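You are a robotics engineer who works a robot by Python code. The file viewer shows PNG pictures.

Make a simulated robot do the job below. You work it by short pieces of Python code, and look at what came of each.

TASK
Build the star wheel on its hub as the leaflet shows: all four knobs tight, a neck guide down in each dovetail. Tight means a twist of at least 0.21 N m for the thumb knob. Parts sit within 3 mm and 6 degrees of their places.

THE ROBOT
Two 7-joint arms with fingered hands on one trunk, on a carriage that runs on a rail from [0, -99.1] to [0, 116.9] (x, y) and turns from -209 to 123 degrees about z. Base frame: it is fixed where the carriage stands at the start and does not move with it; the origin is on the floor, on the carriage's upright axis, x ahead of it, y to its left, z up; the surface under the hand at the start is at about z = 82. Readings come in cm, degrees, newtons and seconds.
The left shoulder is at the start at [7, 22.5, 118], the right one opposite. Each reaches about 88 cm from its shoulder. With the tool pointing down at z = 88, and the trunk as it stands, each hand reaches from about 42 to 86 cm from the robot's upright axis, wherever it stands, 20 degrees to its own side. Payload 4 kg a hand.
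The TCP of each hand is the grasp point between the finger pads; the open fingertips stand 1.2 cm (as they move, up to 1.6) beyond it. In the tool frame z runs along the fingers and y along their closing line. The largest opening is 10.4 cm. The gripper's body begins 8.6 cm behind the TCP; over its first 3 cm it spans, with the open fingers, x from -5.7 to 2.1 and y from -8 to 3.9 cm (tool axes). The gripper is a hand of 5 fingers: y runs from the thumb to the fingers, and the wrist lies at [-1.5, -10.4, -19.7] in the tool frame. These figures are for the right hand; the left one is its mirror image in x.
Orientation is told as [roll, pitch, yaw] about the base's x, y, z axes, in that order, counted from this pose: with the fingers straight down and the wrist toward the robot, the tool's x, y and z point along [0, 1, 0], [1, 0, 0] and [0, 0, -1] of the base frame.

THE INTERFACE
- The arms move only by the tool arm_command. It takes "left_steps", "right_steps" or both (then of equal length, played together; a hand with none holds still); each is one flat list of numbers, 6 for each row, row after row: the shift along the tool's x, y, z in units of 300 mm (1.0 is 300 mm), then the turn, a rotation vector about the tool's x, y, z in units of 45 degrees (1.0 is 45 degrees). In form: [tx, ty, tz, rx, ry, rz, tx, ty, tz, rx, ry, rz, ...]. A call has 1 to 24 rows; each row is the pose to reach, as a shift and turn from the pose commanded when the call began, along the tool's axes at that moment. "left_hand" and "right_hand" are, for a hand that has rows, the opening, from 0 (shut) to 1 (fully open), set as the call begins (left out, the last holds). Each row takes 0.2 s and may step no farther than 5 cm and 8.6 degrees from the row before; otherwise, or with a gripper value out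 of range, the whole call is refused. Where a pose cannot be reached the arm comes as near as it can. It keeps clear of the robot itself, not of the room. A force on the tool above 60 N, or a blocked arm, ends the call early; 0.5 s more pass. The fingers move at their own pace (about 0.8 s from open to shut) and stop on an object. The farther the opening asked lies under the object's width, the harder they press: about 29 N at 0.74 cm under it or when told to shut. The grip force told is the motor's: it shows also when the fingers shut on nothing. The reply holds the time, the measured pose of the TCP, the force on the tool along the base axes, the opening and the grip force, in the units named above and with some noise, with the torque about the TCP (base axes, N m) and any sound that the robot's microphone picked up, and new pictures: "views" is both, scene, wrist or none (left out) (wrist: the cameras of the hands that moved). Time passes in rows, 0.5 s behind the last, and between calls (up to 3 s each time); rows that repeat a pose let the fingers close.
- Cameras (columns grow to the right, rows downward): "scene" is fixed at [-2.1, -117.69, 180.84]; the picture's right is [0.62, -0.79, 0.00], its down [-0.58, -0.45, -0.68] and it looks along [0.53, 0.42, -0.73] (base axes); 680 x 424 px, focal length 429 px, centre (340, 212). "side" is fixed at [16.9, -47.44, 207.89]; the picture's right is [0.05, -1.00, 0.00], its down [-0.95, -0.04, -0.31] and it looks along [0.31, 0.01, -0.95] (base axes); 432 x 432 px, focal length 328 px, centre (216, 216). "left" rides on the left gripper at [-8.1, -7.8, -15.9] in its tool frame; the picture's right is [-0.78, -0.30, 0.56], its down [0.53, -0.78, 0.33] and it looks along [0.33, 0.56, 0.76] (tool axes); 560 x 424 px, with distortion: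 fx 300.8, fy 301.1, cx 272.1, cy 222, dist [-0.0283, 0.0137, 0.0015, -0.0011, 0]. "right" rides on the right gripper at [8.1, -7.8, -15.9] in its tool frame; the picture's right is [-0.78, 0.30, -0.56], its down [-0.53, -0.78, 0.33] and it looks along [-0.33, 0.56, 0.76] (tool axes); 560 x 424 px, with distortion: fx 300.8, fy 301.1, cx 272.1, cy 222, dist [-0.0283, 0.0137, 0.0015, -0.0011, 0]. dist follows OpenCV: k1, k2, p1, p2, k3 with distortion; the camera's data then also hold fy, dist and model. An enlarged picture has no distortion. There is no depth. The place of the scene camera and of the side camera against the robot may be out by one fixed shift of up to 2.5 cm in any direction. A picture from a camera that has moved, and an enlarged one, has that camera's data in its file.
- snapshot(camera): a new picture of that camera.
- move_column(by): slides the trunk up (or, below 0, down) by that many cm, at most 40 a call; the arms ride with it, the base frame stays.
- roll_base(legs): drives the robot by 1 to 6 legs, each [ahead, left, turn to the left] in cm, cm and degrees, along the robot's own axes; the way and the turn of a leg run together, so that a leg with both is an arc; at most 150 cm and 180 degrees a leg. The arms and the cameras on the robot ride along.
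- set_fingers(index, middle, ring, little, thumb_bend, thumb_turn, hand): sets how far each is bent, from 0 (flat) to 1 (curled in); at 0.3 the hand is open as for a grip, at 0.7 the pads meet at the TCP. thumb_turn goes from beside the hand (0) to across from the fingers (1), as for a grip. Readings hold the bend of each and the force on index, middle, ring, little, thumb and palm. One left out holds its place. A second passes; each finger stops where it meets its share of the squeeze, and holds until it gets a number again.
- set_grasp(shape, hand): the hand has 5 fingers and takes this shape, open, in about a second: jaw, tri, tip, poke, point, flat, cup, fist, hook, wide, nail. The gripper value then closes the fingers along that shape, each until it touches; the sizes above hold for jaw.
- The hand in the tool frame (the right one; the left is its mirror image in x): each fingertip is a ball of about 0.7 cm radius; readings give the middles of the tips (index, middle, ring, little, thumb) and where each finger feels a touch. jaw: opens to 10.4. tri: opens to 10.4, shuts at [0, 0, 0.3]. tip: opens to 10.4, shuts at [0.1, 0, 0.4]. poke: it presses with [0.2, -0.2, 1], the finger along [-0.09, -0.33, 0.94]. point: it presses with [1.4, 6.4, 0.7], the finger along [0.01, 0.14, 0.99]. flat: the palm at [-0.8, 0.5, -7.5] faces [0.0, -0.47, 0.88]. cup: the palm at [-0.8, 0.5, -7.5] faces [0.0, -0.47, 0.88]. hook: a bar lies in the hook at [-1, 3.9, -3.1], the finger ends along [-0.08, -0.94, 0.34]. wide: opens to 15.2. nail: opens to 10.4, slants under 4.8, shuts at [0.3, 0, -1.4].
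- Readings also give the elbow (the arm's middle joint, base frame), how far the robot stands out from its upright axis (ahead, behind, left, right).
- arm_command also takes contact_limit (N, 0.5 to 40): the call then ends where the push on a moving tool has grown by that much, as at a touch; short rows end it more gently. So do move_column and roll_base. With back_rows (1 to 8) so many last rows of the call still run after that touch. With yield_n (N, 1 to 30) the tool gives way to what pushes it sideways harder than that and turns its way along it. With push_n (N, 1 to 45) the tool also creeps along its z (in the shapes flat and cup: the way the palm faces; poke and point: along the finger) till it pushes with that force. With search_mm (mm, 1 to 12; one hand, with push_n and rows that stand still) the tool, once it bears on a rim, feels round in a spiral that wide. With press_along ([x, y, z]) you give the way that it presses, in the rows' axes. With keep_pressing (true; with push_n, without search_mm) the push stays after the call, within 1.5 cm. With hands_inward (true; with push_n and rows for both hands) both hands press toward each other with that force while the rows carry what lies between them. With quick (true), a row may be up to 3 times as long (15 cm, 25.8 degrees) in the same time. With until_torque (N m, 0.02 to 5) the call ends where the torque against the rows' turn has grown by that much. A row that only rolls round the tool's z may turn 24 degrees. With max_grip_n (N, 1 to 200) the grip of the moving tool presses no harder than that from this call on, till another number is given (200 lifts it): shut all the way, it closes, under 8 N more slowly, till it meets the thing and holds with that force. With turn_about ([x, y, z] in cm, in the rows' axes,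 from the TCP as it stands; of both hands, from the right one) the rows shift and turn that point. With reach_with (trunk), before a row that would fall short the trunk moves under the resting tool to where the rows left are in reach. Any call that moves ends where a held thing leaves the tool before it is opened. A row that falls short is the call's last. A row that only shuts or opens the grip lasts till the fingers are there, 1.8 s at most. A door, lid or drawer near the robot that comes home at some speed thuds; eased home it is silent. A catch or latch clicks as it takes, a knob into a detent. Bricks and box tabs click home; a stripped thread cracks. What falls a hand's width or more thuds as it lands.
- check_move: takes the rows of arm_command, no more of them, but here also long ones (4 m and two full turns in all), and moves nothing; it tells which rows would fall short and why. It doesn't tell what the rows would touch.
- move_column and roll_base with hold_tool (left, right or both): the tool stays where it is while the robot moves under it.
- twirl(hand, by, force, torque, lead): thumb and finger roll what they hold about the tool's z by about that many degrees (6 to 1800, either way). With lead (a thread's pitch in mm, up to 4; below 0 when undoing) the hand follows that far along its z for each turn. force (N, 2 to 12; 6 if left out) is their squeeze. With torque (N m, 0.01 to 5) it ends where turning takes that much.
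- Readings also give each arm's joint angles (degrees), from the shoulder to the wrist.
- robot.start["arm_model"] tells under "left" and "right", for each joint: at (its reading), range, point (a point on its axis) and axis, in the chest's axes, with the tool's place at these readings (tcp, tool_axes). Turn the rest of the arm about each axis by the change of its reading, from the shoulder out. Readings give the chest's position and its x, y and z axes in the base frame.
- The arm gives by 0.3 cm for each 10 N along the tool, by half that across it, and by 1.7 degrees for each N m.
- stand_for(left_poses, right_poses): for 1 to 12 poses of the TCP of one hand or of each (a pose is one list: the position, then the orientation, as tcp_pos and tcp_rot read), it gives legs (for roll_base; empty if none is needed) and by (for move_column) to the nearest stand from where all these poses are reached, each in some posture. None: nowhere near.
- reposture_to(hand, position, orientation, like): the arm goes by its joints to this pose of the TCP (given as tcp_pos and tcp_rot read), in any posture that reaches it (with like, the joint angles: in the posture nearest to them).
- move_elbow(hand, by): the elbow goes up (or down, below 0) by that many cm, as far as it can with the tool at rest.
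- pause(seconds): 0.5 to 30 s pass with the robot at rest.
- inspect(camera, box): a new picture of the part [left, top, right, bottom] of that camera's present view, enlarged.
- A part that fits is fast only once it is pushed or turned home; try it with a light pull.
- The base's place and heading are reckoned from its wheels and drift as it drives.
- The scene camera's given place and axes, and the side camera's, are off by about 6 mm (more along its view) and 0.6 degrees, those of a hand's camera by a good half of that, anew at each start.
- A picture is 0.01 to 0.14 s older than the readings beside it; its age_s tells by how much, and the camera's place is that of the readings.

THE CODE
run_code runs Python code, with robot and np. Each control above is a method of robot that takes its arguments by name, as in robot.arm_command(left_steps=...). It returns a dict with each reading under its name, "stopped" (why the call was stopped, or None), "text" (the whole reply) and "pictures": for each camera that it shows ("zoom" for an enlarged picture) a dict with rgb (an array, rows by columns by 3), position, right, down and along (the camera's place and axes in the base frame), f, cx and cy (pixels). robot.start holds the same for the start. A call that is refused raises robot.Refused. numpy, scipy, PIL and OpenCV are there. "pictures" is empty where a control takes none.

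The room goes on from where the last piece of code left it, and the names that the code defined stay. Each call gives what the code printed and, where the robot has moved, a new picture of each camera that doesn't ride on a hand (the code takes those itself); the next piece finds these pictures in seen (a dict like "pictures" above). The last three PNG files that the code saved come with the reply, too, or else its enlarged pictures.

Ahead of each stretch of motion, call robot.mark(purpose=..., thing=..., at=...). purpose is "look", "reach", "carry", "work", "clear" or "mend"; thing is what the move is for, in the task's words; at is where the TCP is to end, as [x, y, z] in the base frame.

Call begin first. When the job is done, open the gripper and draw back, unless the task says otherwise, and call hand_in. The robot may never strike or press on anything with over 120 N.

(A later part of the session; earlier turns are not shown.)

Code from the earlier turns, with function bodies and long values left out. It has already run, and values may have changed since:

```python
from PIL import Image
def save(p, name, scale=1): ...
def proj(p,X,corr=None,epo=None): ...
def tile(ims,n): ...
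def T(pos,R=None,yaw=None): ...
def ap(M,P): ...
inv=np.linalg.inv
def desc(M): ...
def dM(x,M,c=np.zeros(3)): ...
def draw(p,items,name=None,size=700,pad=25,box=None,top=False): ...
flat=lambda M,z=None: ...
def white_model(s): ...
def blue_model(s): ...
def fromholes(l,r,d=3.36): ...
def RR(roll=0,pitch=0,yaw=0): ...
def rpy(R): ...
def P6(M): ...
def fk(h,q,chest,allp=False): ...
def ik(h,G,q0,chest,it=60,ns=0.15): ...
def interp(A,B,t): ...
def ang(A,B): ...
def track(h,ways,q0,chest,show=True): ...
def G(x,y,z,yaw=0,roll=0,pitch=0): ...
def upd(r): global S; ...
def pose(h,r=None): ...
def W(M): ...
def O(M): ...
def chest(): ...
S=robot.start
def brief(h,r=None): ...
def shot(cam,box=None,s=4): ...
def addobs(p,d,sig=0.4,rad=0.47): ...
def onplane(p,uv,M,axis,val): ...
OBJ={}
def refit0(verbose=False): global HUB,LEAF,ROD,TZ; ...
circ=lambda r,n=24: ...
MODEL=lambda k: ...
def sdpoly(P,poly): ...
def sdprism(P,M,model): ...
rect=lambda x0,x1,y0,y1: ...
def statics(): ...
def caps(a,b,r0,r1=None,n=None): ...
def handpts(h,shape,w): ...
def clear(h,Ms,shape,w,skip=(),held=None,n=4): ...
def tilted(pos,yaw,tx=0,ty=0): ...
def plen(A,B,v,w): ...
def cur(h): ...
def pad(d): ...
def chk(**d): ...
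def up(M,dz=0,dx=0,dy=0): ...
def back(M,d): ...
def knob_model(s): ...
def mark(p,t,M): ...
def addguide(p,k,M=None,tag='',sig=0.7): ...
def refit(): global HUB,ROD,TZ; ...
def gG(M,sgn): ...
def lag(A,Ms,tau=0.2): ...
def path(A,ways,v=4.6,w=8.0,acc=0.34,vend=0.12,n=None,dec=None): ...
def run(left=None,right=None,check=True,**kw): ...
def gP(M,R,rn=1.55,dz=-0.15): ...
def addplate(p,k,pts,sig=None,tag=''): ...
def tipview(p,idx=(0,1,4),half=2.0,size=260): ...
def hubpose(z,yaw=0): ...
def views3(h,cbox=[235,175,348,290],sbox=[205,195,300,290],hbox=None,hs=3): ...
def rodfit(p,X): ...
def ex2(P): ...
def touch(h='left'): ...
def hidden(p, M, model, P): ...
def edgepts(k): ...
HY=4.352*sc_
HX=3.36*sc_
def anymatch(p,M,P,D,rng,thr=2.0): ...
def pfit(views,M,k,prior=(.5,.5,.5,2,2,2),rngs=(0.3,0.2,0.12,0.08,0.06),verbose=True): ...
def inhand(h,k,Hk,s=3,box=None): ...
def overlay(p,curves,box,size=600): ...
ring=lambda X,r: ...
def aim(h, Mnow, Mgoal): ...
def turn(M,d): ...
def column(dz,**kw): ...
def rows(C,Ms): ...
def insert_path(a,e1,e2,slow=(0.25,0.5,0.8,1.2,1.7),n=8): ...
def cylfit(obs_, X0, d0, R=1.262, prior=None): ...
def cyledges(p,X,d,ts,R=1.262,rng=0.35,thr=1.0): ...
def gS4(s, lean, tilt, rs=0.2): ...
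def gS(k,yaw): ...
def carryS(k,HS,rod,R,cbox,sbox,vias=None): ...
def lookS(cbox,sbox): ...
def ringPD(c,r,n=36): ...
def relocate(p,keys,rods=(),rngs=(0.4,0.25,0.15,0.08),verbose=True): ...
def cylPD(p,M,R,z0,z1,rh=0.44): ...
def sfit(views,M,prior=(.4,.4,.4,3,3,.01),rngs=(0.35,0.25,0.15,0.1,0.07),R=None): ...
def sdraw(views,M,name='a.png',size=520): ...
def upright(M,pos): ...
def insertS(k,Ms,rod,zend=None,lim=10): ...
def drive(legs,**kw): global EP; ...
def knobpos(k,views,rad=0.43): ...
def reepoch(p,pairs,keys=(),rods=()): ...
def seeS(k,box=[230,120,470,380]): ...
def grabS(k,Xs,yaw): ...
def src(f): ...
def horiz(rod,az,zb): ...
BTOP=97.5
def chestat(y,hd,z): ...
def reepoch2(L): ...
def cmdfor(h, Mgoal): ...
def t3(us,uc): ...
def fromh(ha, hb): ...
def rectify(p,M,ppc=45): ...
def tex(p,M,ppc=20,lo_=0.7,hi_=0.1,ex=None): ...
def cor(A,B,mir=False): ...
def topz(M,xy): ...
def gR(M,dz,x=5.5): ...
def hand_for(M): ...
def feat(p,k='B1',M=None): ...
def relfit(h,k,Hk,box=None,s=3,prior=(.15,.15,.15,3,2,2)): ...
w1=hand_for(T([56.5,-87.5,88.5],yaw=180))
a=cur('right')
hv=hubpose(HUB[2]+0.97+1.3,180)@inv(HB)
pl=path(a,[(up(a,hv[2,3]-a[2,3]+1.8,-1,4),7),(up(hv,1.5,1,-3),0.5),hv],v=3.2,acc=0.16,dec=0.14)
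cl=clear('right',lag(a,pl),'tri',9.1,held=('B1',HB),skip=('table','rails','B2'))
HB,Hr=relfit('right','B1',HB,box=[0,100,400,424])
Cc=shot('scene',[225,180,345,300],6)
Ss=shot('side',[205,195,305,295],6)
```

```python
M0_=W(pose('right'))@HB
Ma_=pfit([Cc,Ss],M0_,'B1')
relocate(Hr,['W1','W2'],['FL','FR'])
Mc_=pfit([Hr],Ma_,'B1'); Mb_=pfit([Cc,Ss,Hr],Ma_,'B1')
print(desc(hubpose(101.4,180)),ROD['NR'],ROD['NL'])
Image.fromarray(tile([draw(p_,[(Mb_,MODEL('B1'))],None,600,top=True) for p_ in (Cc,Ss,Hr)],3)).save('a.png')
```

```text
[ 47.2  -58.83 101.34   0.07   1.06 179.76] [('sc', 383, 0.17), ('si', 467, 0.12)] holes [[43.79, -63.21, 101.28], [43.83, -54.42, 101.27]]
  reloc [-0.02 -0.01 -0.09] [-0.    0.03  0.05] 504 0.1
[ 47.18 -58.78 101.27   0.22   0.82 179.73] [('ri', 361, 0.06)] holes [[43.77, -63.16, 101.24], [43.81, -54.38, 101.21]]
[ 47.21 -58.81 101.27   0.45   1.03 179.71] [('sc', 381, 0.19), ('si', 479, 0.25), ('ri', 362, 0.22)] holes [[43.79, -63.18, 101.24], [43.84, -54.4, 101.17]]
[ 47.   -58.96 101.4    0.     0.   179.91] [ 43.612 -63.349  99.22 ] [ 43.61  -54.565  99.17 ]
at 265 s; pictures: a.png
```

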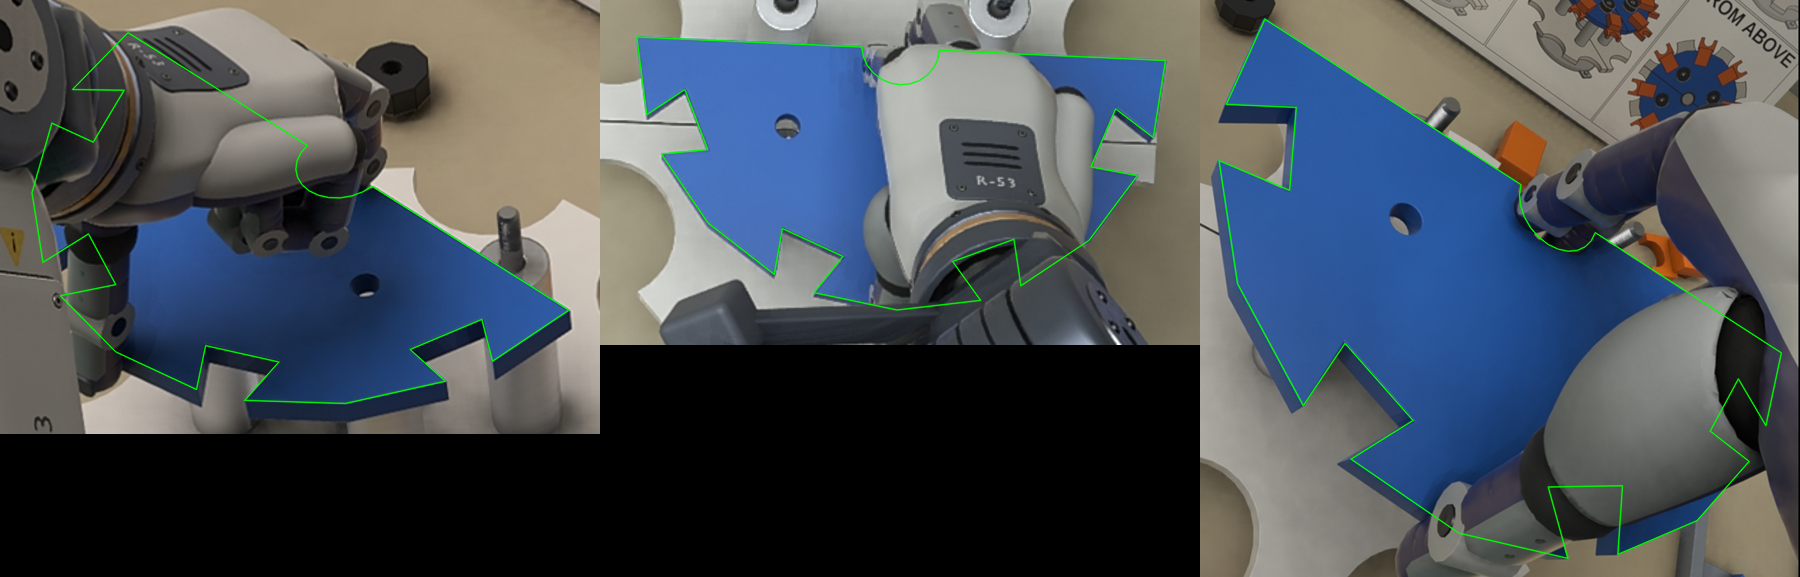

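```python
Ms=interp(Ma_,Mc_,0.5); BTOP=96.55+0.99
e1=aim('right',Ms,hubpose(100.6,180)); e2=aim('right',Ms,hubpose(BTOP-0.05,180)); HB=inv(W(pose('right')))@Ms
mark('carry','blue half',e2)
r=run(right=insert_path(cur('right'),e1,e2,slow=(0.2,0.4,0.6,0.85,1.15),n=5),contact_limit=5); touch('right')
print('top now',desc(W(pose('right'))@HB))
Cc=shot('scene',[225,180,345,300],6); Ss=shot('side',[205,195,305,295],6)
Ma_=pfit([Cc,Ss],W(pose('right'))@HB,'B1',prior=(.5,.5,.5,4,4,2),rngs=(0.5,0.3,0.2,0.12,0.08))
save(Cc,'b.png',1.3); save(Ss,'c.png',1.5)
```

```text
right t 267.6 stop None pos [41.29, -58.89, 97.4] [3.2, -0.6, -1.5] F [0.3, -0.4, 2.3] Tq [0.02, -0.12, -0.03] w 9.27 g 14.6
   bend [0.34, 0.38, 1.0, 1.0, 0.34, 0.98] ff [5.8, 9.8, 0.0, 0.0, 12.1, 0.0] q [22.8, 10.6, -58.8, 115.4, 1.7, -88.1, 45.5] elb [10.39, -82.79, 104.65]
   tips [[0.73, 5.13, 0.47], [-0.78, 4.87, 0.54], [-2.57, -0.46, -6.6], [-3.7, -0.63, -7.01], [0.03, -5.15, 0.21]]
   off target [ 0.13 -0.05 -0.  ] 0.33
   >> ["right joints allow a turn about the tool's z of: [40.0, -240.0]"]
   ['right_touch: [[1.2, 4.74, -0.02], [-1.01, 4.58, 0.42], -, -, [0.04, -4.62, -0.23]]']
top now [ 47.13 -59.04  97.5    0.13   0.14 179.65]
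[  46.97  -59.     97.59   -0.14   -0.4  -179.9 ] [('sc', 378, 0.17), ('si', 467, 0.22)] holes [[43.59, -63.4, 97.6], [43.58, -54.62, 97.62]]
at 268 s; pictures: scene, side, b.png, c.png
```

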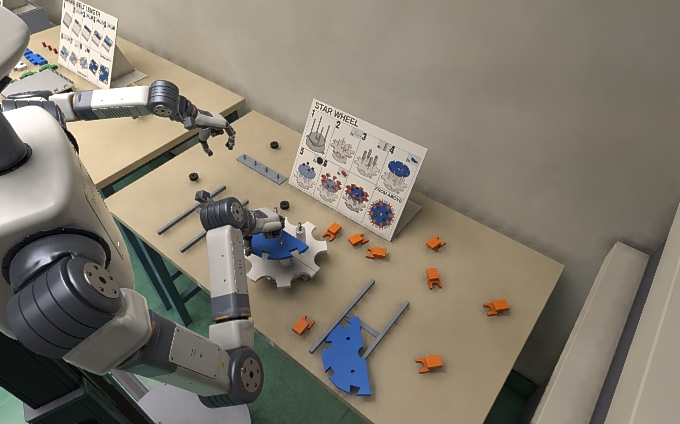

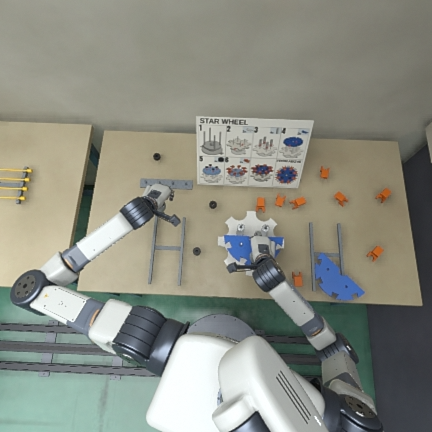

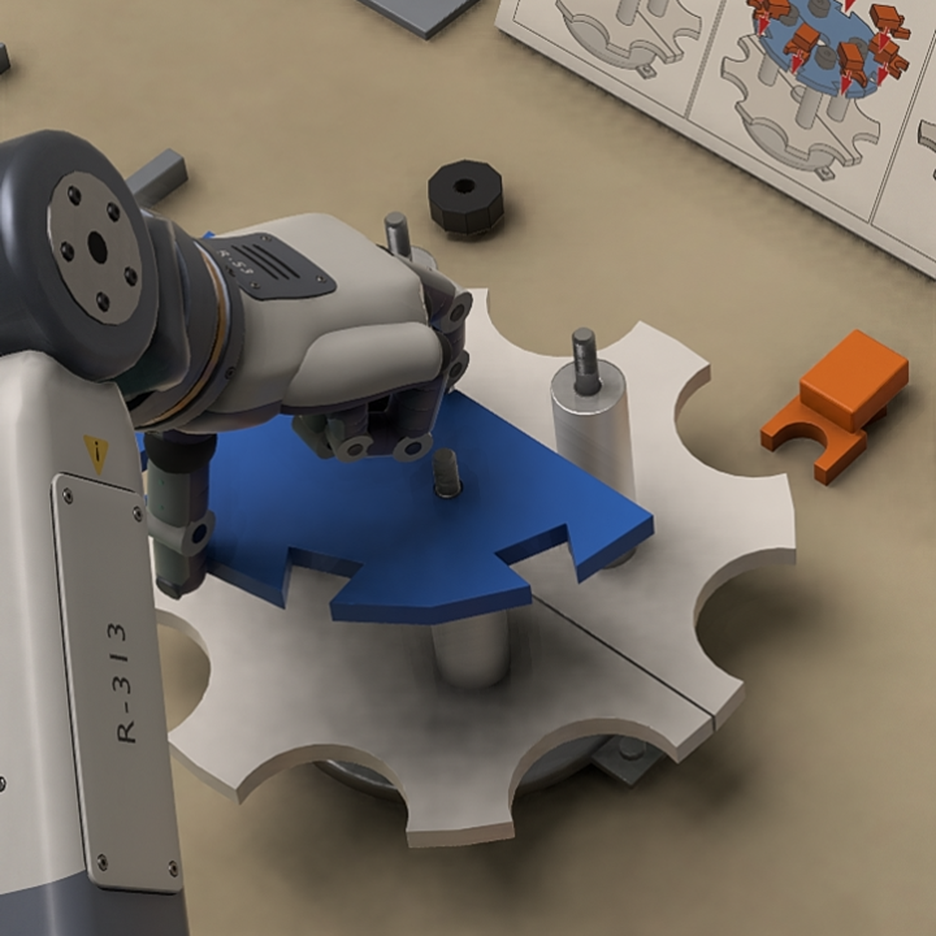

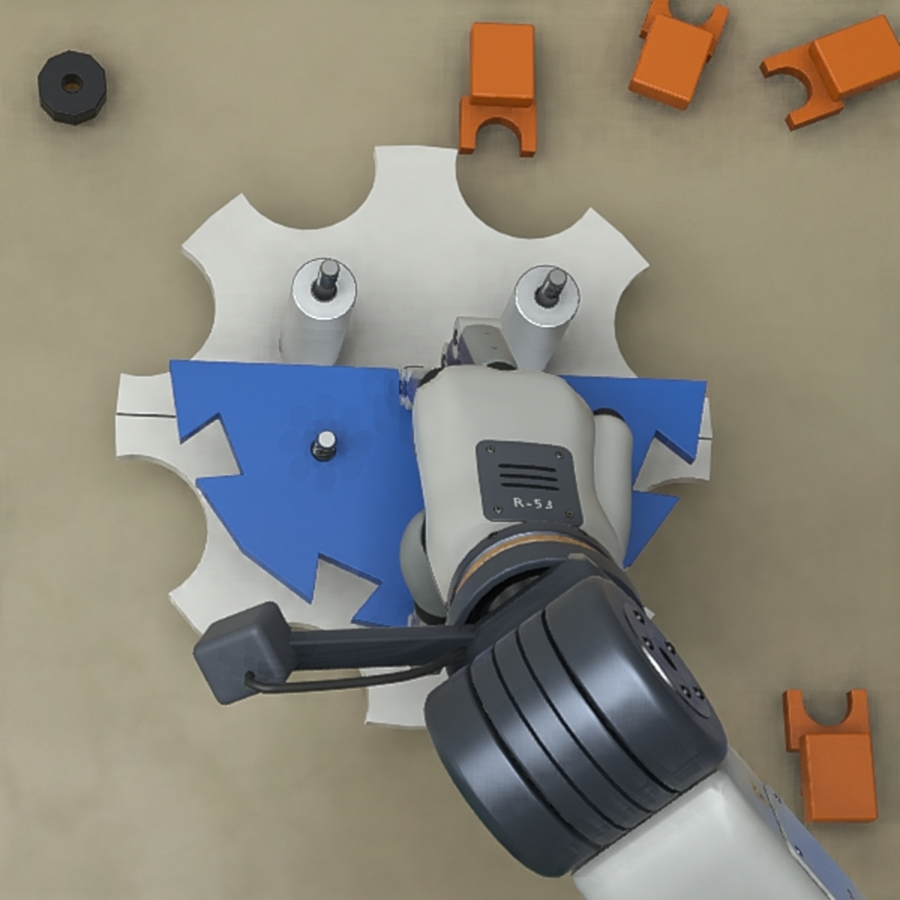

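```python
OBJ['B1']=hubpose(97.57,180); BTOP=97.57
a=cur('right'); a1=a@T([0,0.25,0]); parkR=G(24,-116,101,-50)
pl=[a,interp(a,a1,0.5),a1,a1]+path(a1,[(up(a1,6.5),3),(G(34,-90,105,-25),0.5),parkR],v=4.6,acc=0.25)
print(len(pl),clear('right',lag(a,pl)[10:],'tri',10.4,n=4))
track('right',[O(x) for x in pl[6::4]+[pl[-1]]],S['right_joint angles'],chest())
M2=OBJ['B2']; g=gR(M2,0.05,5.3)
print('left')
track('left',[O(x) for x in (G(42,-55,108,-30),up(g,14),up(g,3),g,gR(T([45,-88,87],yaw=100),0,5.5),gR(T([45,-86,103],yaw=70),0,5.5),gR(hubpose(101.5),0,5.5),gR(hubpose(BTOP),0,5.5))],S['left_joint angles'],chest())
print(clear('left',[g],'tri',10.4,n=6),clear('left',[gR(hubpose(BTOP),0,5.7)],'tri',9.2,n=6,skip=('B2',)))
```

```text
22 [(0.21, 'B1', 0, [-1.0, 5.9, 0.4]), (1.84, 'rodNR', 0, [-2.6, 2.8, -3.1]), (3.07, 'S1', 0, [-1.0, 5.9, 0.4]), (3.21, 'S4', 0, [0.7, 5.9, 0.4])]
[ 41.2  -59.92 103.47   3.18  -0.47  -2.13] [ 35.  13. -62. 121.  12. -97.  54.] err 0.0 elbow [ 15. -86. 108.]
[ 37.22 -76.85 104.52   1.42  -0.05 -14.94] [ 41.  44. -60. 133.  25. -90.  65.] err 0.0 elbow [   7. -101.  116.]
[ 32.39 -93.89 104.07   0.2    0.02 -28.96] [ 35.  73. -53. 131.  34. -71.  69.] err 0.0 elbow [  -5. -106.  126.]
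[  26.41 -110.18  101.91    0.      0.    -44.25] [ 27.  90. -53. 116.  40. -50.  73.] err 0.0 elbow [ -11. -106.  134.]
[  24.15 -116.1   101.      0.      0.    -49.93] [ 25.  92. -53. 108.  43. -44.  73.] err 0.0 elbow [ -12. -106.  136.]
left
[ 42.08 -55.08 108.     0.     0.   -29.93] [ 59.  44. -76. 139.  33. -93.  76.] err 0.0 elbow [ 43. -18. 122.]
[ 34.42 -90.58  98.11  -4.3   -4.85 -45.23] [ 58. -12. -89.  78.  20. -70.  73.] err 0.0 elbow [ 37. -49. 118.]
[ 34.42 -90.58  87.11  -4.3   -4.85 -45.23] [ 45. -14. -90.  63.   8. -57.  71.] err 0.0 elbow [ 32. -49. 112.]
[ 34.42 -90.58  84.11  -4.3   -4.85 -45.23] [ 44. -15. -93.  57.   7. -52.  74.] err 0.0 elbow [ 32. -49. 112.]
[ 44.15 -82.66  87.     0.     0.   -79.93] [ 55.   2. -89.  65.  52. -39.  11.] err 0.0 elbow [ 40. -42. 116.]
[  46.99  -80.9   103.      0.      0.   -109.93] [ 68.   7. -76.  70.  86. -60. -35.] err 0.0 elbow [ 45. -40. 123.]
[ 52.58 -59.04 101.5    0.     0.   179.98] [  75.   20.  -88.   62.  112.  -98. -117.] err 0.0 elbow [ 47. -33. 127.]
[ 52.58 -59.04  97.57   0.     0.   179.98] [  71.   18.  -87.   58.  108.  -96. -120.] err 0.0 elbow [ 46. -34. 124.]
[(-0.01, 'B2', 0, [-0.1, -5.8, -0.4]), (0.0, 'rails', 0, [1.0, 5.9, 0.4]), (0.5, 'table', 0, [0.0, -5.9, 0.2]), (7.1, 'G7', 0, [0.0, -5.9, 0.2]), (16.31, 'rodNR', 0, [1.5, -10.4, -19.7]), (20.3, 'hub', 0, [1.5, -10.4, -19.7])] [(-0.02, 'B1', 0, [1.0, 5.3, 0.4]), (1.23, 'rodFR', 0, [2.6, 2.2, -3.1]), (2.6, 'S1', 0, [1.0, 5.3, 0.4]), (2.82, 'S4', 0, [-0.7, 5.3, 0.4]), (3.06, 'rodFL', 0, [-0.8, 4.7, -2.0]), (3.14, 'S2', 0, [1.0, 5.3, 0.4])]
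at 268 s; pictures: none, as the robot has not moved
```

```python
mark('clear','blue half',parkR)
r=run(right=pl[:4]+[up(a1,0.5),up(a1,1.5)]+path(up(a1,1.5),[(up(a1,6.5),3),(G(34,-90,105,-25),0.5),parkR],v=4.6,acc=0.3,vend=0.25),rw=1.0); touch('right')
Cc=shot('scene',[225,180,425,410],5); Ss=shot('side',[205,195,385,315],6)
OBJ['B1']=pfit([Cc,Ss],OBJ['B1'],'B1'); M2=pfit([Cc,Ss],OBJ['B2'],'B2',prior=(.5,.5,.5,4,4,2)); print(desc(OBJ['B2'])); OBJ['B2']=M2
save(Cc,'b.png'); save(Ss,'c.png',1.3)
```

```text
right t 277.3 stop None pos [24.17, -115.93, 100.88] [-0.2, 0.1, -49.7] F [0.5, -0.1, 0.0] Tq [0.01, 0.0, 0.04] w 10.3 g 0.1
   bend [0.32, 0.3, 0.95, 0.96, 0.3, 0.97] ff [0.0, 0.0, 0.0, 0.1, 0.1, 0.1] q [-18.8, 62.1, 15.4, 108.0, 38.8, -64.8, 43.4] elb [-14.55, -100.69, 119.82]
   tips [[0.92, 5.35, 0.37], [-0.93, 5.95, 0.4], [-2.57, -0.64, -5.63], [-3.56, -0.92, -6.14], [-0.03, -5.88, 0.21]]
   off target [ 0.02  0.17 -0.12] 0.32
   >> ["right joints allow a turn about the tool's z of: [70.0, -200.0]"]
   []
[ 47.02 -58.95  97.58   0.09   0.26 179.96] [('sc', 573, 0.11), ('si', 572, 0.12)] holes [[43.63, -63.34, 97.57], [43.64, -54.56, 97.55]]
[ 37.98 -94.17  84.71   5.15   7.75 134.89] [('sc', 495, 0.1), ('si', 589, 0.14)] holes [[32.47, -94.84, 84.64], [38.74, -88.74, 83.86]]
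[ 38.02 -94.25  84.51   4.3    4.85 134.7 ]
at 277 s; pictures: scene, side, b.png, c.png
```

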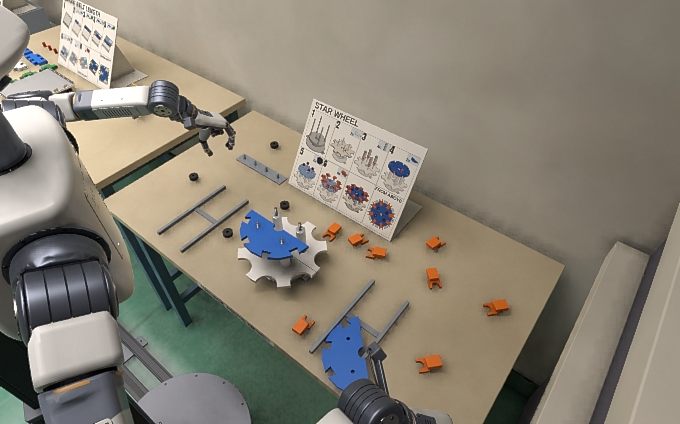

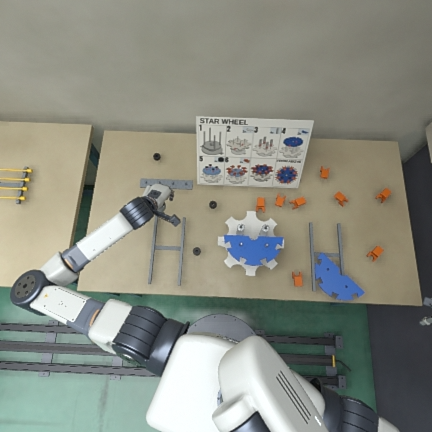

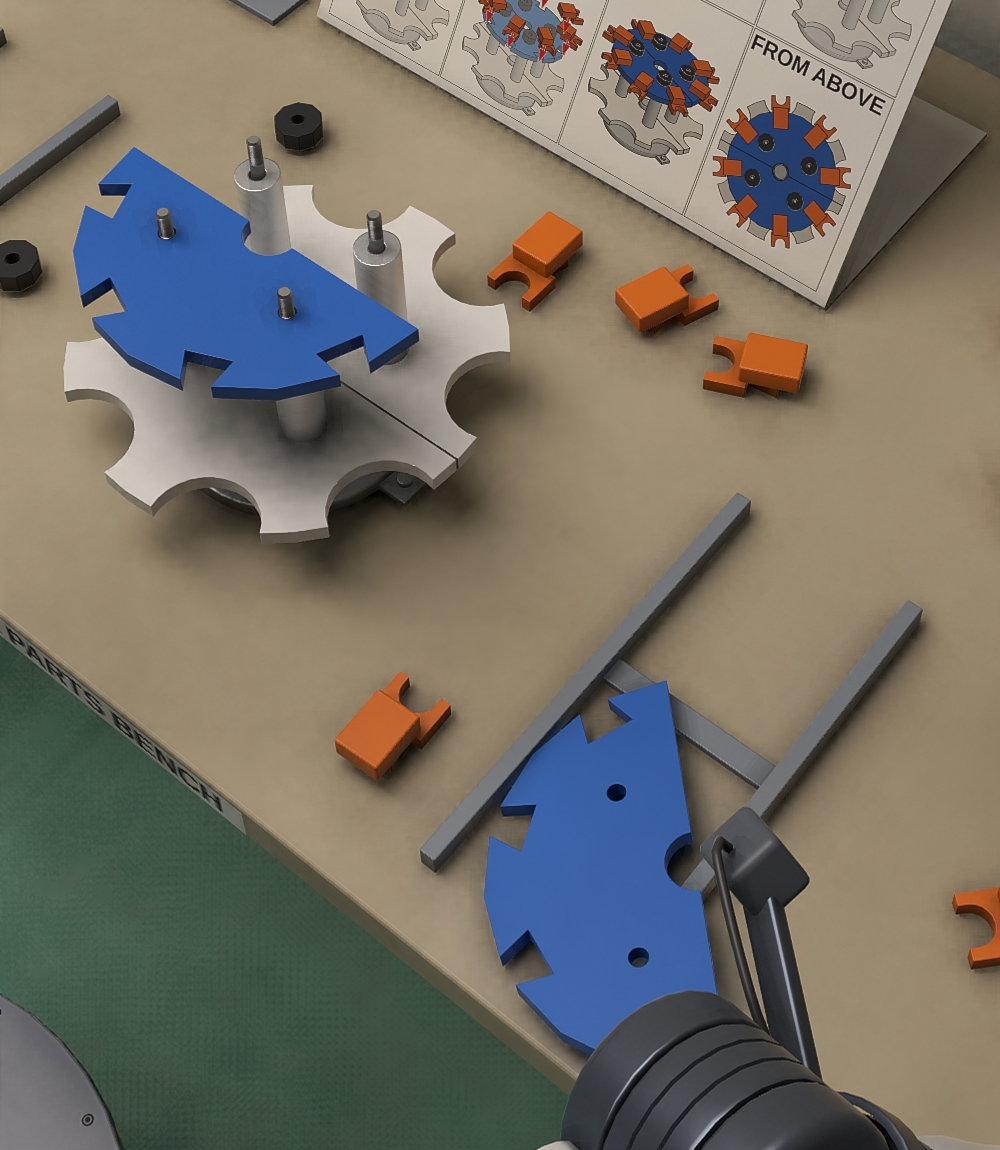

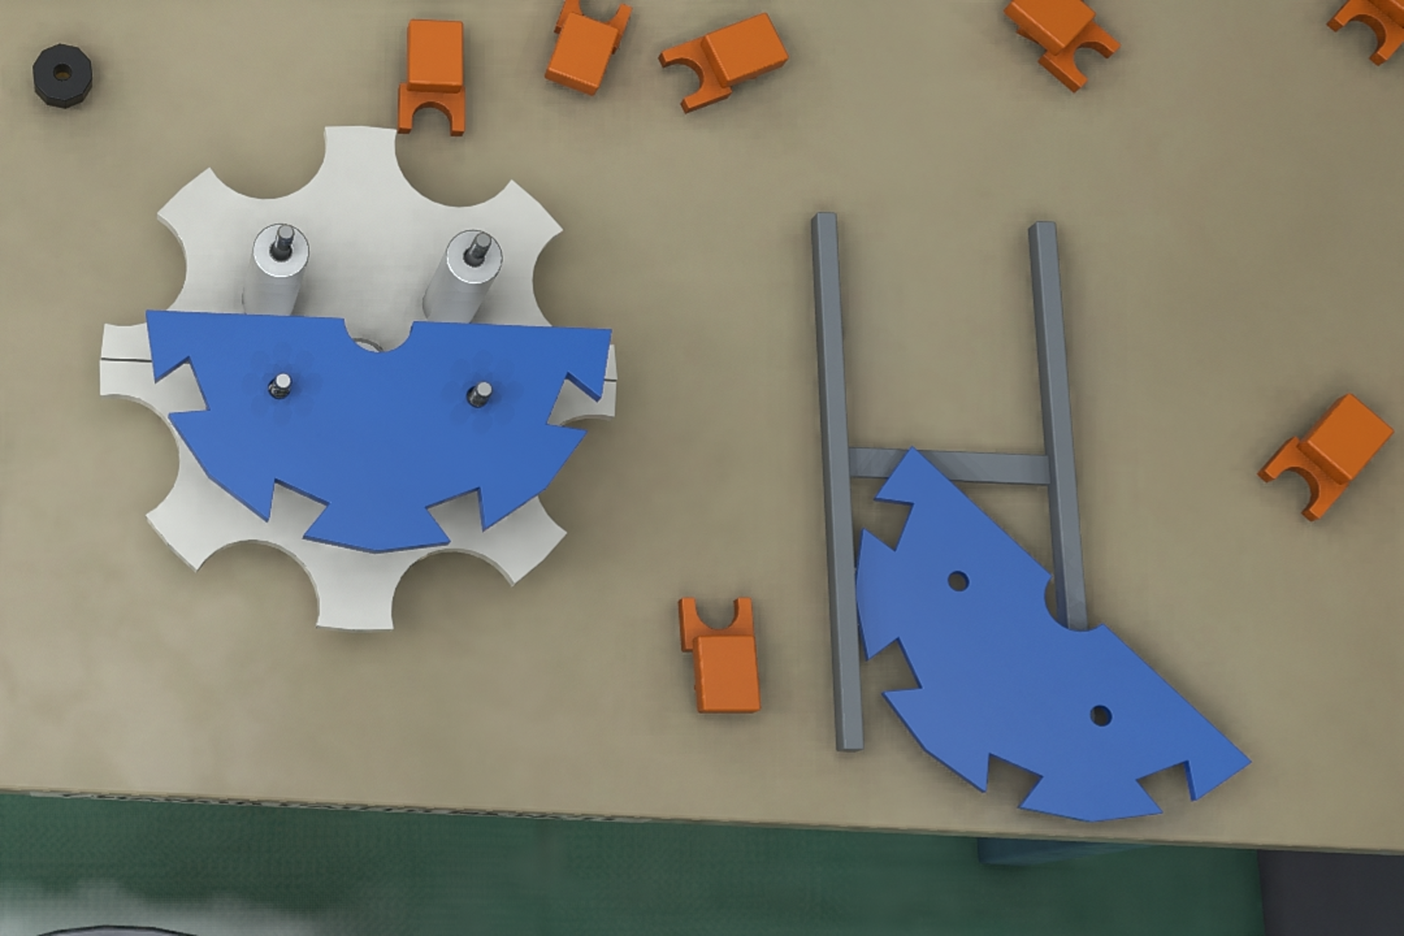

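```python
g=gR(M2,-0.05,5.3); hv=gR(M2,2.4,5.3)
a=cur('left'); pl=path(a,[(G(50,-62,106,-30),0.5),(up(hv,13,1.5,3),0.5),hv],v=4.6,acc=0.25,dec=0.2)
print(len(pl),clear('left',lag(a,pl),'tri',10.4,n=4))
track('left',[O(x) for x in pl[3::4]+[pl[-1]]],S['left_joint angles'],chest())
mark('reach','blue half',g)
r=run(left=pl,lw=1.0); touch('left')
Hl=shot('left',[160,100,560,424],3)
Mh=pfit([Hl],M2,'B2',prior=(.5,.5,.15,.5,.5,2),rngs=(0.6,0.4,0.25,0.15,0.1,0.06))
Image.fromarray(draw(Hl,[(Mh,MODEL('B1'))],None,1100,top=True,box=[0,0,1200,972])).save('a.png')
print(desc(M2), ap(inv(W(pose('left')))@Mh,[[0.07,1.53,0],[0.07,-1.53,0],[1.53,0,0],[10.4,0,0]]))
```

```text
20 [(1.64, 'B2', 43, [1.0, 5.9, 0.4]), (2.21, 'rails', 43, [0.0, -5.9, 0.2]), (2.61, 'table', 43, [0.0, -5.9, 0.2]), (4.03, 'rodNR', 21, [0.0, -5.9, 0.2])]
[ 53.14 -39.34 104.61  -0.07   0.06 -19.9 ] [ 15.  62. -26. 130.  36. -76.  49.] err 0.0 elbow [ 30.  -6. 119.]
[ 49.99 -57.15 105.13  -0.46  -0.46 -28.07] [ 44.  38. -58. 123.  28. -88.  58.] err 0.0 elbow [ 40. -20. 116.]
[ 43.39 -73.81 102.88  -2.67  -3.47 -37.09] [ 53.  15. -76. 108.  21. -84.  66.] err 0.0 elbow [ 42. -34. 116.]
[ 35.58 -87.68  95.21  -5.07  -7.6  -44.78] [ 47.  -6. -83.  83.   8. -69.  67.] err 0.0 elbow [ 35. -45. 112.]
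[ 34.32 -90.16  86.37  -5.15  -7.75 -45.05] [ 43. -12. -89.  64.   2. -56.  73.] err 0.0 elbow [ 32. -48. 111.]
[ 34.32 -90.16  86.37  -5.15  -7.75 -45.05] [ 43. -12. -89.  64.   2. -56.  73.] err 0.0 elbow [ 32. -48. 111.]
left t 281.8 stop None pos [34.36, -90.13, 86.04] [-5.1, -7.4, -44.9] F [-0.4, 0.1, 0.3] Tq [-0.04, 0.05, 0.0] w 10.36 g 0.1
   bend [0.3, 0.3, 0.95, 0.96, 0.3, 0.97] ff [0.1, 0.1, 0.1, 0.0, 0.0, 0.0] q [42.9, -12.4, -89.9, 63.9, 2.7, -55.5, 73.7] elb [32.18, -47.9, 111.1]
   tips [[-0.99, 5.79, 0.3], [0.81, 5.87, 0.39], [2.42, -0.66, -5.45], [3.57, -0.73, -6.12], [-0.04, -5.94, 0.21]]
   off target [ 0.04  0.03 -0.33] 0.38
   >> ["left joints allow a turn about the tool's z of: [50.0, 0.0]"]
   []
[ 37.88 -94.07  84.87   5.29   7.28 134.95] [('le', 362, 0.07)] holes [[32.38, -94.75, 84.84], [38.64, -88.64, 84.03]]
[ 37.98 -94.17  84.71   5.15   7.75 134.89] [[-1.64   5.157  1.875]
 [ 1.42   5.161  1.886]
 [-0.108  3.699  1.877]
 [-0.097 -5.171  1.858]]
at 282 s; pictures: scene, side, a.png
```

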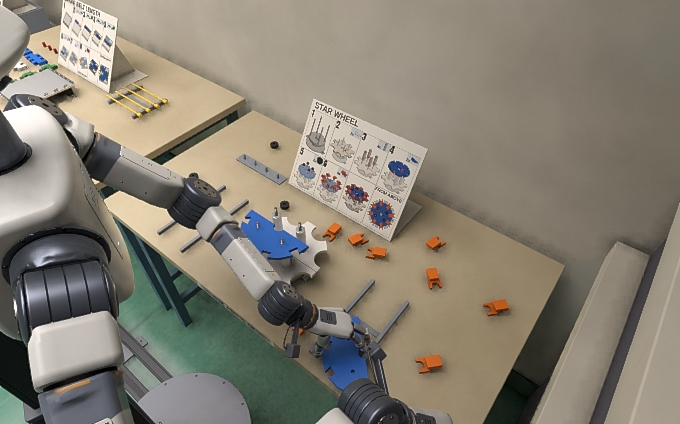

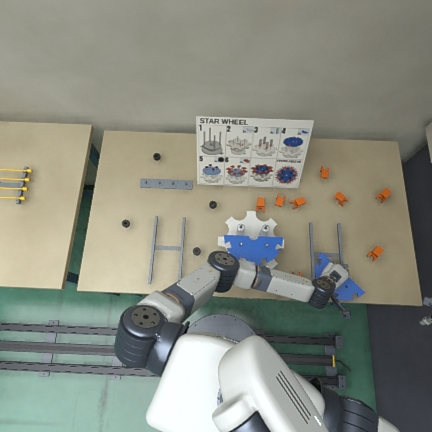

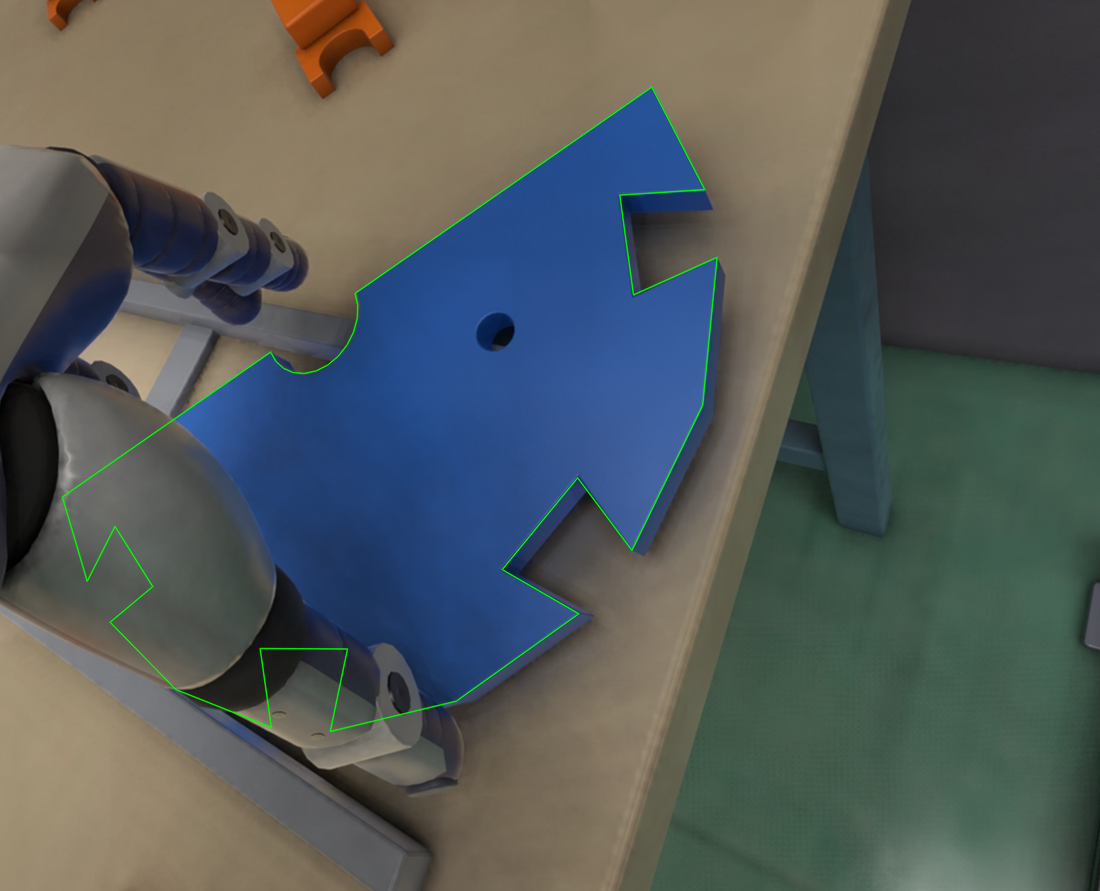

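```python
a=cur('left'); g=a@T([0,-0.02,2.1])
pl=[back(g,d_) for d_ in (1.6,1.1,0.7,0.45,0.25,0.1,0)]
r=run(left=pl,contact_limit=2.5); touch('left')
Hl=shot('left',[200,140,500,400],4); Mh2=pfit([Hl],Mh,'B2',prior=(.3,.3,.15,.5,.5,2))
print(ap(inv(W(pose('left')))@Mh2,[[0.07,1.53,0],[0.07,-1.53,0],[1.53,0,0],[10.4,0,0]]))
save(Hl,'a.png')
```

```text
left t 283.7 stop None pos [34.43, -90.32, 84.09] [-5.1, -7.5, -44.9] F [0.3, -0.2, 0.0] Tq [0.03, 0.05, -0.03] w 10.36 g 0.0
   bend [0.3, 0.3, 0.95, 0.96, 0.3, 0.97] ff [0.1, 0.0, 0.1, 0.1, 0.3, 0.0] q [44.2, -14.0, -94.6, 59.0, 3.7, -51.9, 78.0] elb [31.86, -49.1, 111.74]
   tips [[-0.99, 5.79, 0.3], [0.81, 5.87, 0.39], [2.42, -0.66, -5.45], [3.57, -0.73, -6.12], [-0.08, -5.96, 0.2]]
   off target [ 0.05  0.14 -0.09] 0.16
   >> ["left joints allow a turn about the tool's z of: [50.0, 0.0]"]
   []
[ 37.81 -94.2   84.69   5.45   7.58 134.82] [('le', 337, 0.08)] holes [[32.3, -94.86, 84.66], [38.58, -88.77, 83.83]]
[[-1.854  5.235  0.114]
 [ 1.206  5.247  0.135]
 [-0.318  3.781  0.126]
 [-0.284 -5.089  0.134]]
at 284 s; pictures: scene, side, a.png
```

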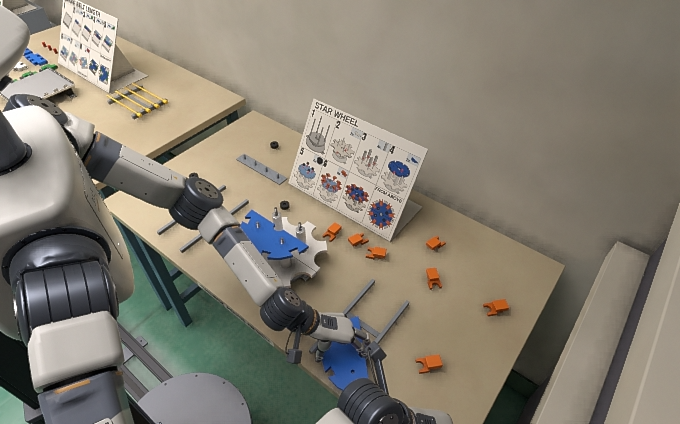

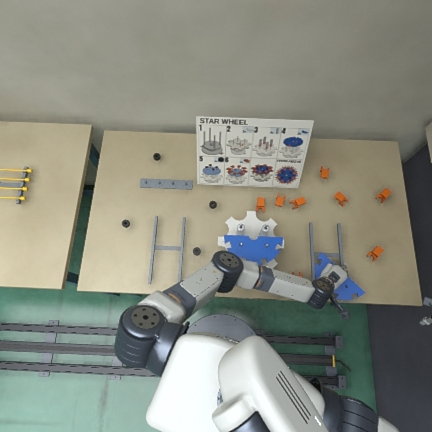

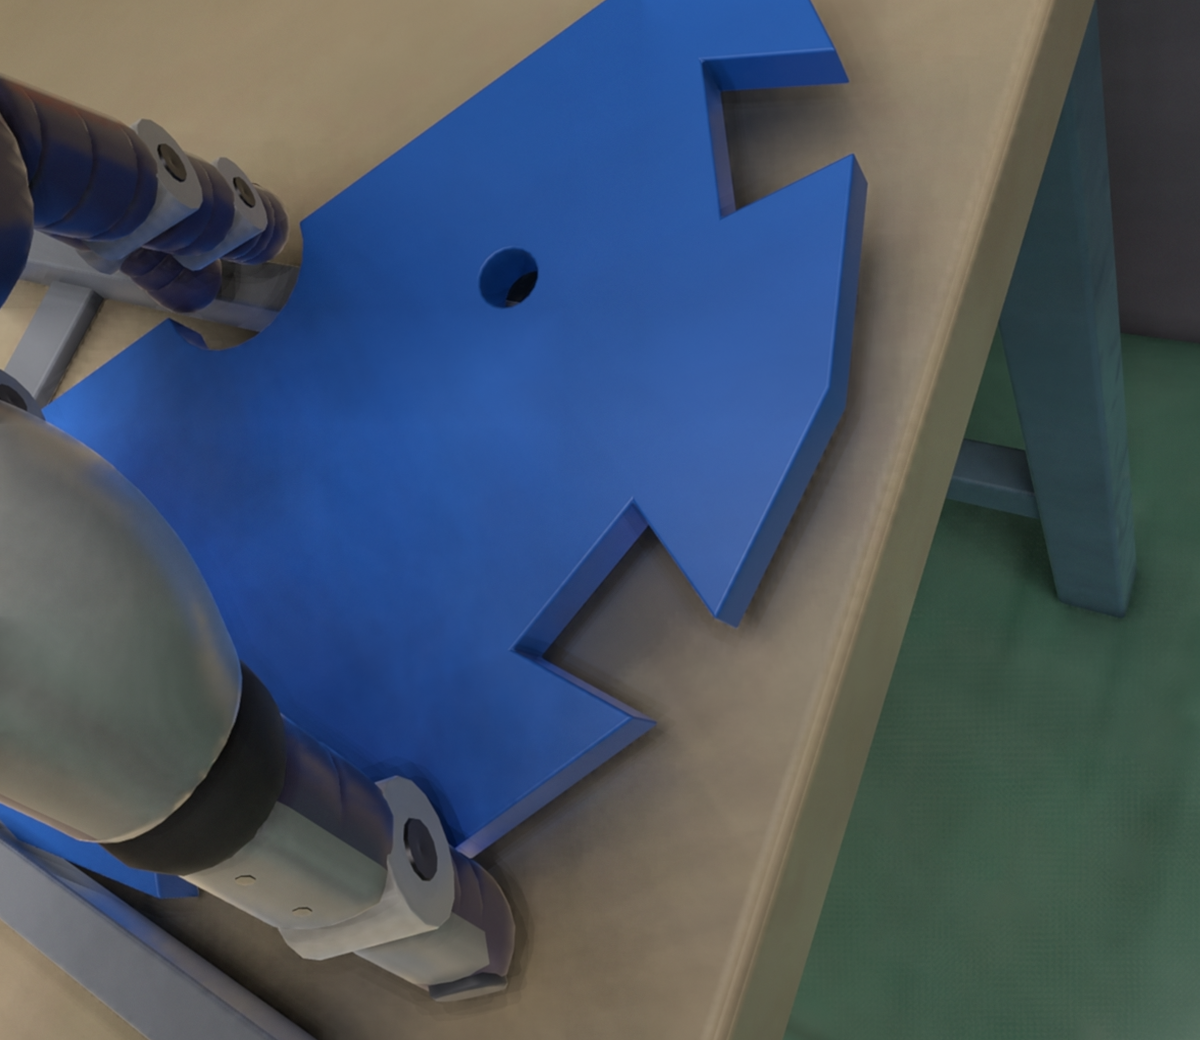

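```python
a=cur('left'); g=a@T([-0.2,0.0,0.45])
r=run(left=[a@T([-0.2,0,0.1]),a@T([-0.2,0,0.25]),a@T([-0.2,0,0.35]),g],contact_limit=2.5); touch('left')
Hl=shot('left',[200,140,500,400],4); Mh2=pfit([Hl],Mh2,'B2',prior=(.3,.3,.15,.5,.5,2))
print(ap(inv(W(pose('left')))@Mh2,[[0.07,1.53,0],[0.07,-1.53,0],[1.53,0,0],[10.4,0,0]]))
r=run(left=[cur('left')]*4,lw=0,max_grip_n=13,check=False); touch('left')
def relfit(h,k,Hk,box=None,s=3,prior=(.15,.15,.15,3,2,2)):
    p=shot(h,box or ([0,100,360,424] if h=='right' else [190,100,550,424]),s); Hm=W(pose(h)); 
    M=pfit([p],Hm@Hk,k,prior=prior,rngs=(0.6,0.4,0.25,0.15,0.1,0.06),verbose=False); H2=inv(Hm)@M
    sy=-1 if h=='right' else 1
    print('  in hand',ap(H2,[[1.53,0,0],[10.4,0,0],[HX,HY,0],[HX,-HY,0]]).round(2).tolist(),'px',(proj(p,ap(M,[[HX,sy*HY,0],[0.07,sy*10.4,0],[10.4,0,0],[1.53,0,0]]))/s).round(1).tolist()); return H2,p
HB,Hl=relfit('left','B2',inv(W(pose('left')))@Mh2,prior=(.3,.3,.2,3,2,2)); save(Hl,'a.png')
```

```text
left t 285.4 stop None pos [34.2, -90.62, 83.73] [-5.1, -7.5, -44.8] F [-1.0, -0.8, 2.0] Tq [-0.07, -0.06, 0.0] w 10.36 g 0.0
   bend [0.3, 0.3, 0.95, 0.96, 0.3, 0.97] ff [0.0, 1.4, 0.0, 0.0, 0.3, 0.1] q [47.8, -15.1, -101.1, 58.0, 7.1, -51.0, 83.7] elb [32.73, -49.92, 113.09]
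   tips [[-0.99, 5.79, 0.3], [0.75, 6.0, 0.44], [2.42, -0.66, -5.45], [3.57, -0.73, -6.12], [-0.08, -5.96, 0.2]]
   off target [-0.07  0.    0.01] 0.19
   >> ["left joints allow a turn about the tool's z of: [50.0, 0.0]"]
   ['left_touch: [-, [1.11, 6.29, 1.1], -, -, -]']
[ 37.71 -94.17  84.98   5.6   10.16 134.6 ] [('le', 226, 0.12)] holes [[32.2, -94.8, 84.8], [38.53, -88.77, 83.96]]
[[-1.595  5.162 -0.574]
 [ 1.464  5.203 -0.544]
 [-0.046  3.724 -0.493]
 [ 0.071 -5.136 -0.09 ]]
left t 286.9 stop None pos [34.23, -90.65, 83.69] [-5.1, -7.6, -45.1] F [0.0, -0.8, 2.1] Tq [-0.03, -0.05, -0.11] w 8.49 g 0.0
   bend [0.42, 0.39, 0.95, 0.96, 0.33, 0.97] ff [1.7, 3.2, 0.0, 0.0, 1.2, 0.0] q [47.9, -15.1, -101.1, 57.9, 7.2, -50.9, 83.6] elb [32.73, -49.92, 113.09]
   tips [[-0.98, 4.4, 0.37], [0.85, 4.72, 0.41], [2.42, -0.66, -5.45], [3.57, -0.73, -6.12], [-0.04, -6.14, 0.09]]
   off target [-0.01 -0.03 -0.03] 0.2
   >> ["left joints allow a turn about the tool's z of: [50.0, 0.0]"]
   ['left_touch: [[-1.12, 4.33, 0.47], [1.39, 4.48, 0.36], -, -, [0.11, -5.32, -0.19]]']
  in hand [[-0.0, 3.67, -0.35], [0.22, -5.2, -0.4], [-4.35, 1.7, -0.39], [4.44, 1.92, -0.33]] px [[133.6, 111.7], [198.6, 14.2], [112.3, 259.3], [69.9, 124.6]]
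at 287 s; pictures: scene, side, a.png
```

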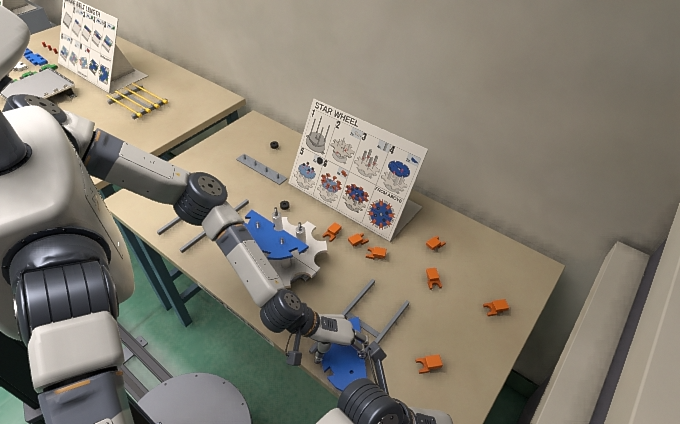

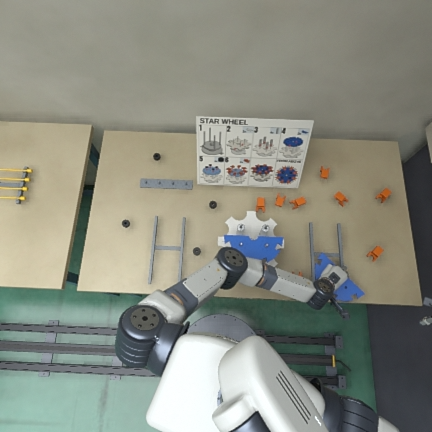

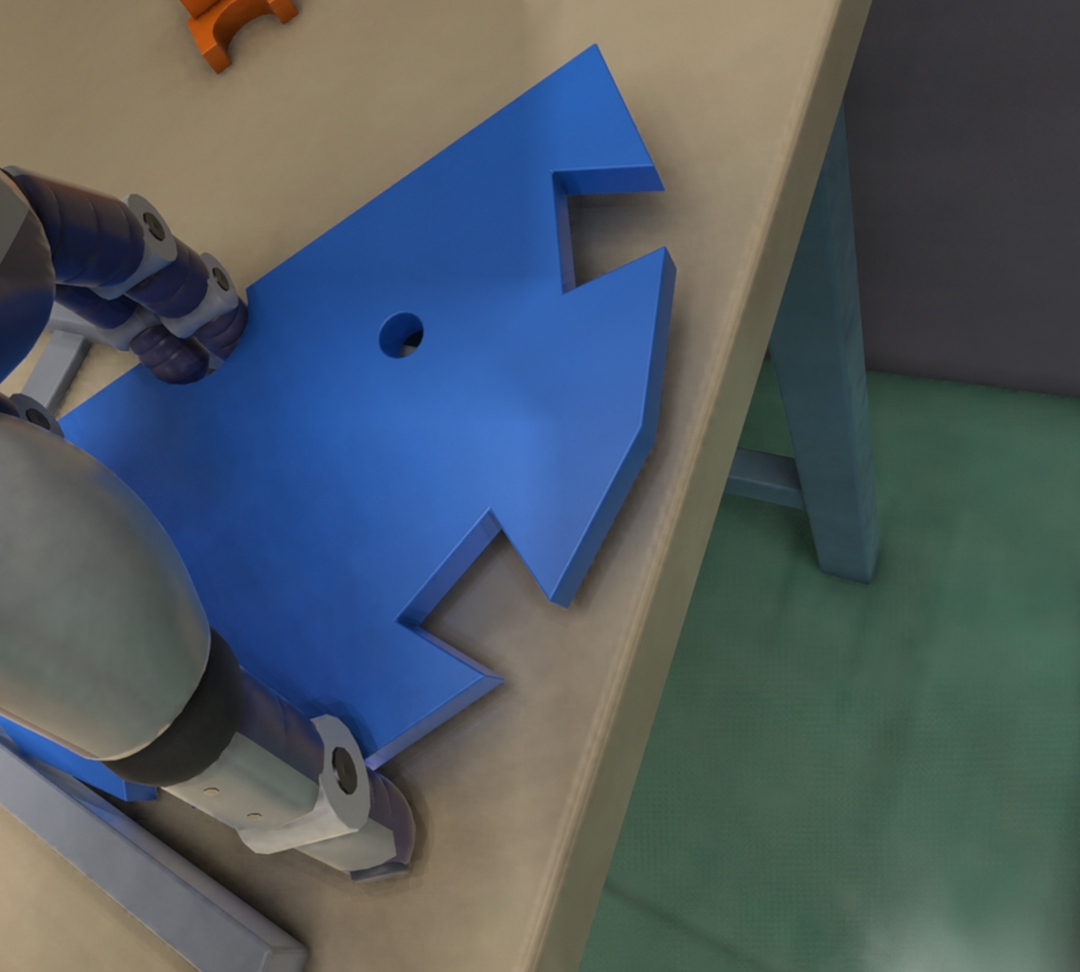

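```python
a=cur('left')
r=run(left=[up(a,0.05),up(a,0.1),up(a,0.15),up(a,0.2)],lw=0,max_grip_n=13,check=False); touch('left')
HB,Hl=relfit('left','B2',HB,prior=(.3,.3,.2,3,2,2)); save(Hl,'a.png')
```

```text
left t 288.0 stop None pos [34.24, -90.62, 83.77] [-5.0, -7.4, -44.9] F [-0.5, -0.4, -1.3] Tq [-0.01, 0.03, -0.05] w 8.47 g 12.6
   bend [0.41, 0.4, 0.99, 1.0, 0.34, 0.98] ff [8.5, 6.4, 0.0, 0.0, 13.8, 0.0] q [47.6, -15.0, -100.3, 58.1, 7.1, -51.3, 82.9] elb [32.72, -49.57, 112.94]
   tips [[-0.84, 4.43, 0.36], [0.67, 4.6, 0.33], [2.47, -0.77, -6.26], [3.63, -0.84, -6.8], [0.11, -5.72, 0.18]]
   off target [ 0.    0.01 -0.14] 0.22
   >> ["left joints allow a turn about the tool's z of: [50.0, 0.0]"]
   ['left_touch: [[-1.01, 4.08, 0.38], [1.14, 4.14, 0.36], -, -, [0.08, -5.13, -0.15]]']
  in hand [[-0.16, 3.87, -0.26], [0.08, -4.99, -0.24], [-4.5, 1.89, -0.29], [4.28, 2.13, -0.23]] px [[131.4, 109.9], [195.8, 13.2], [110.3, 255.5], [68.4, 122.8]]
at 288 s; pictures: scene, side, a.png
```

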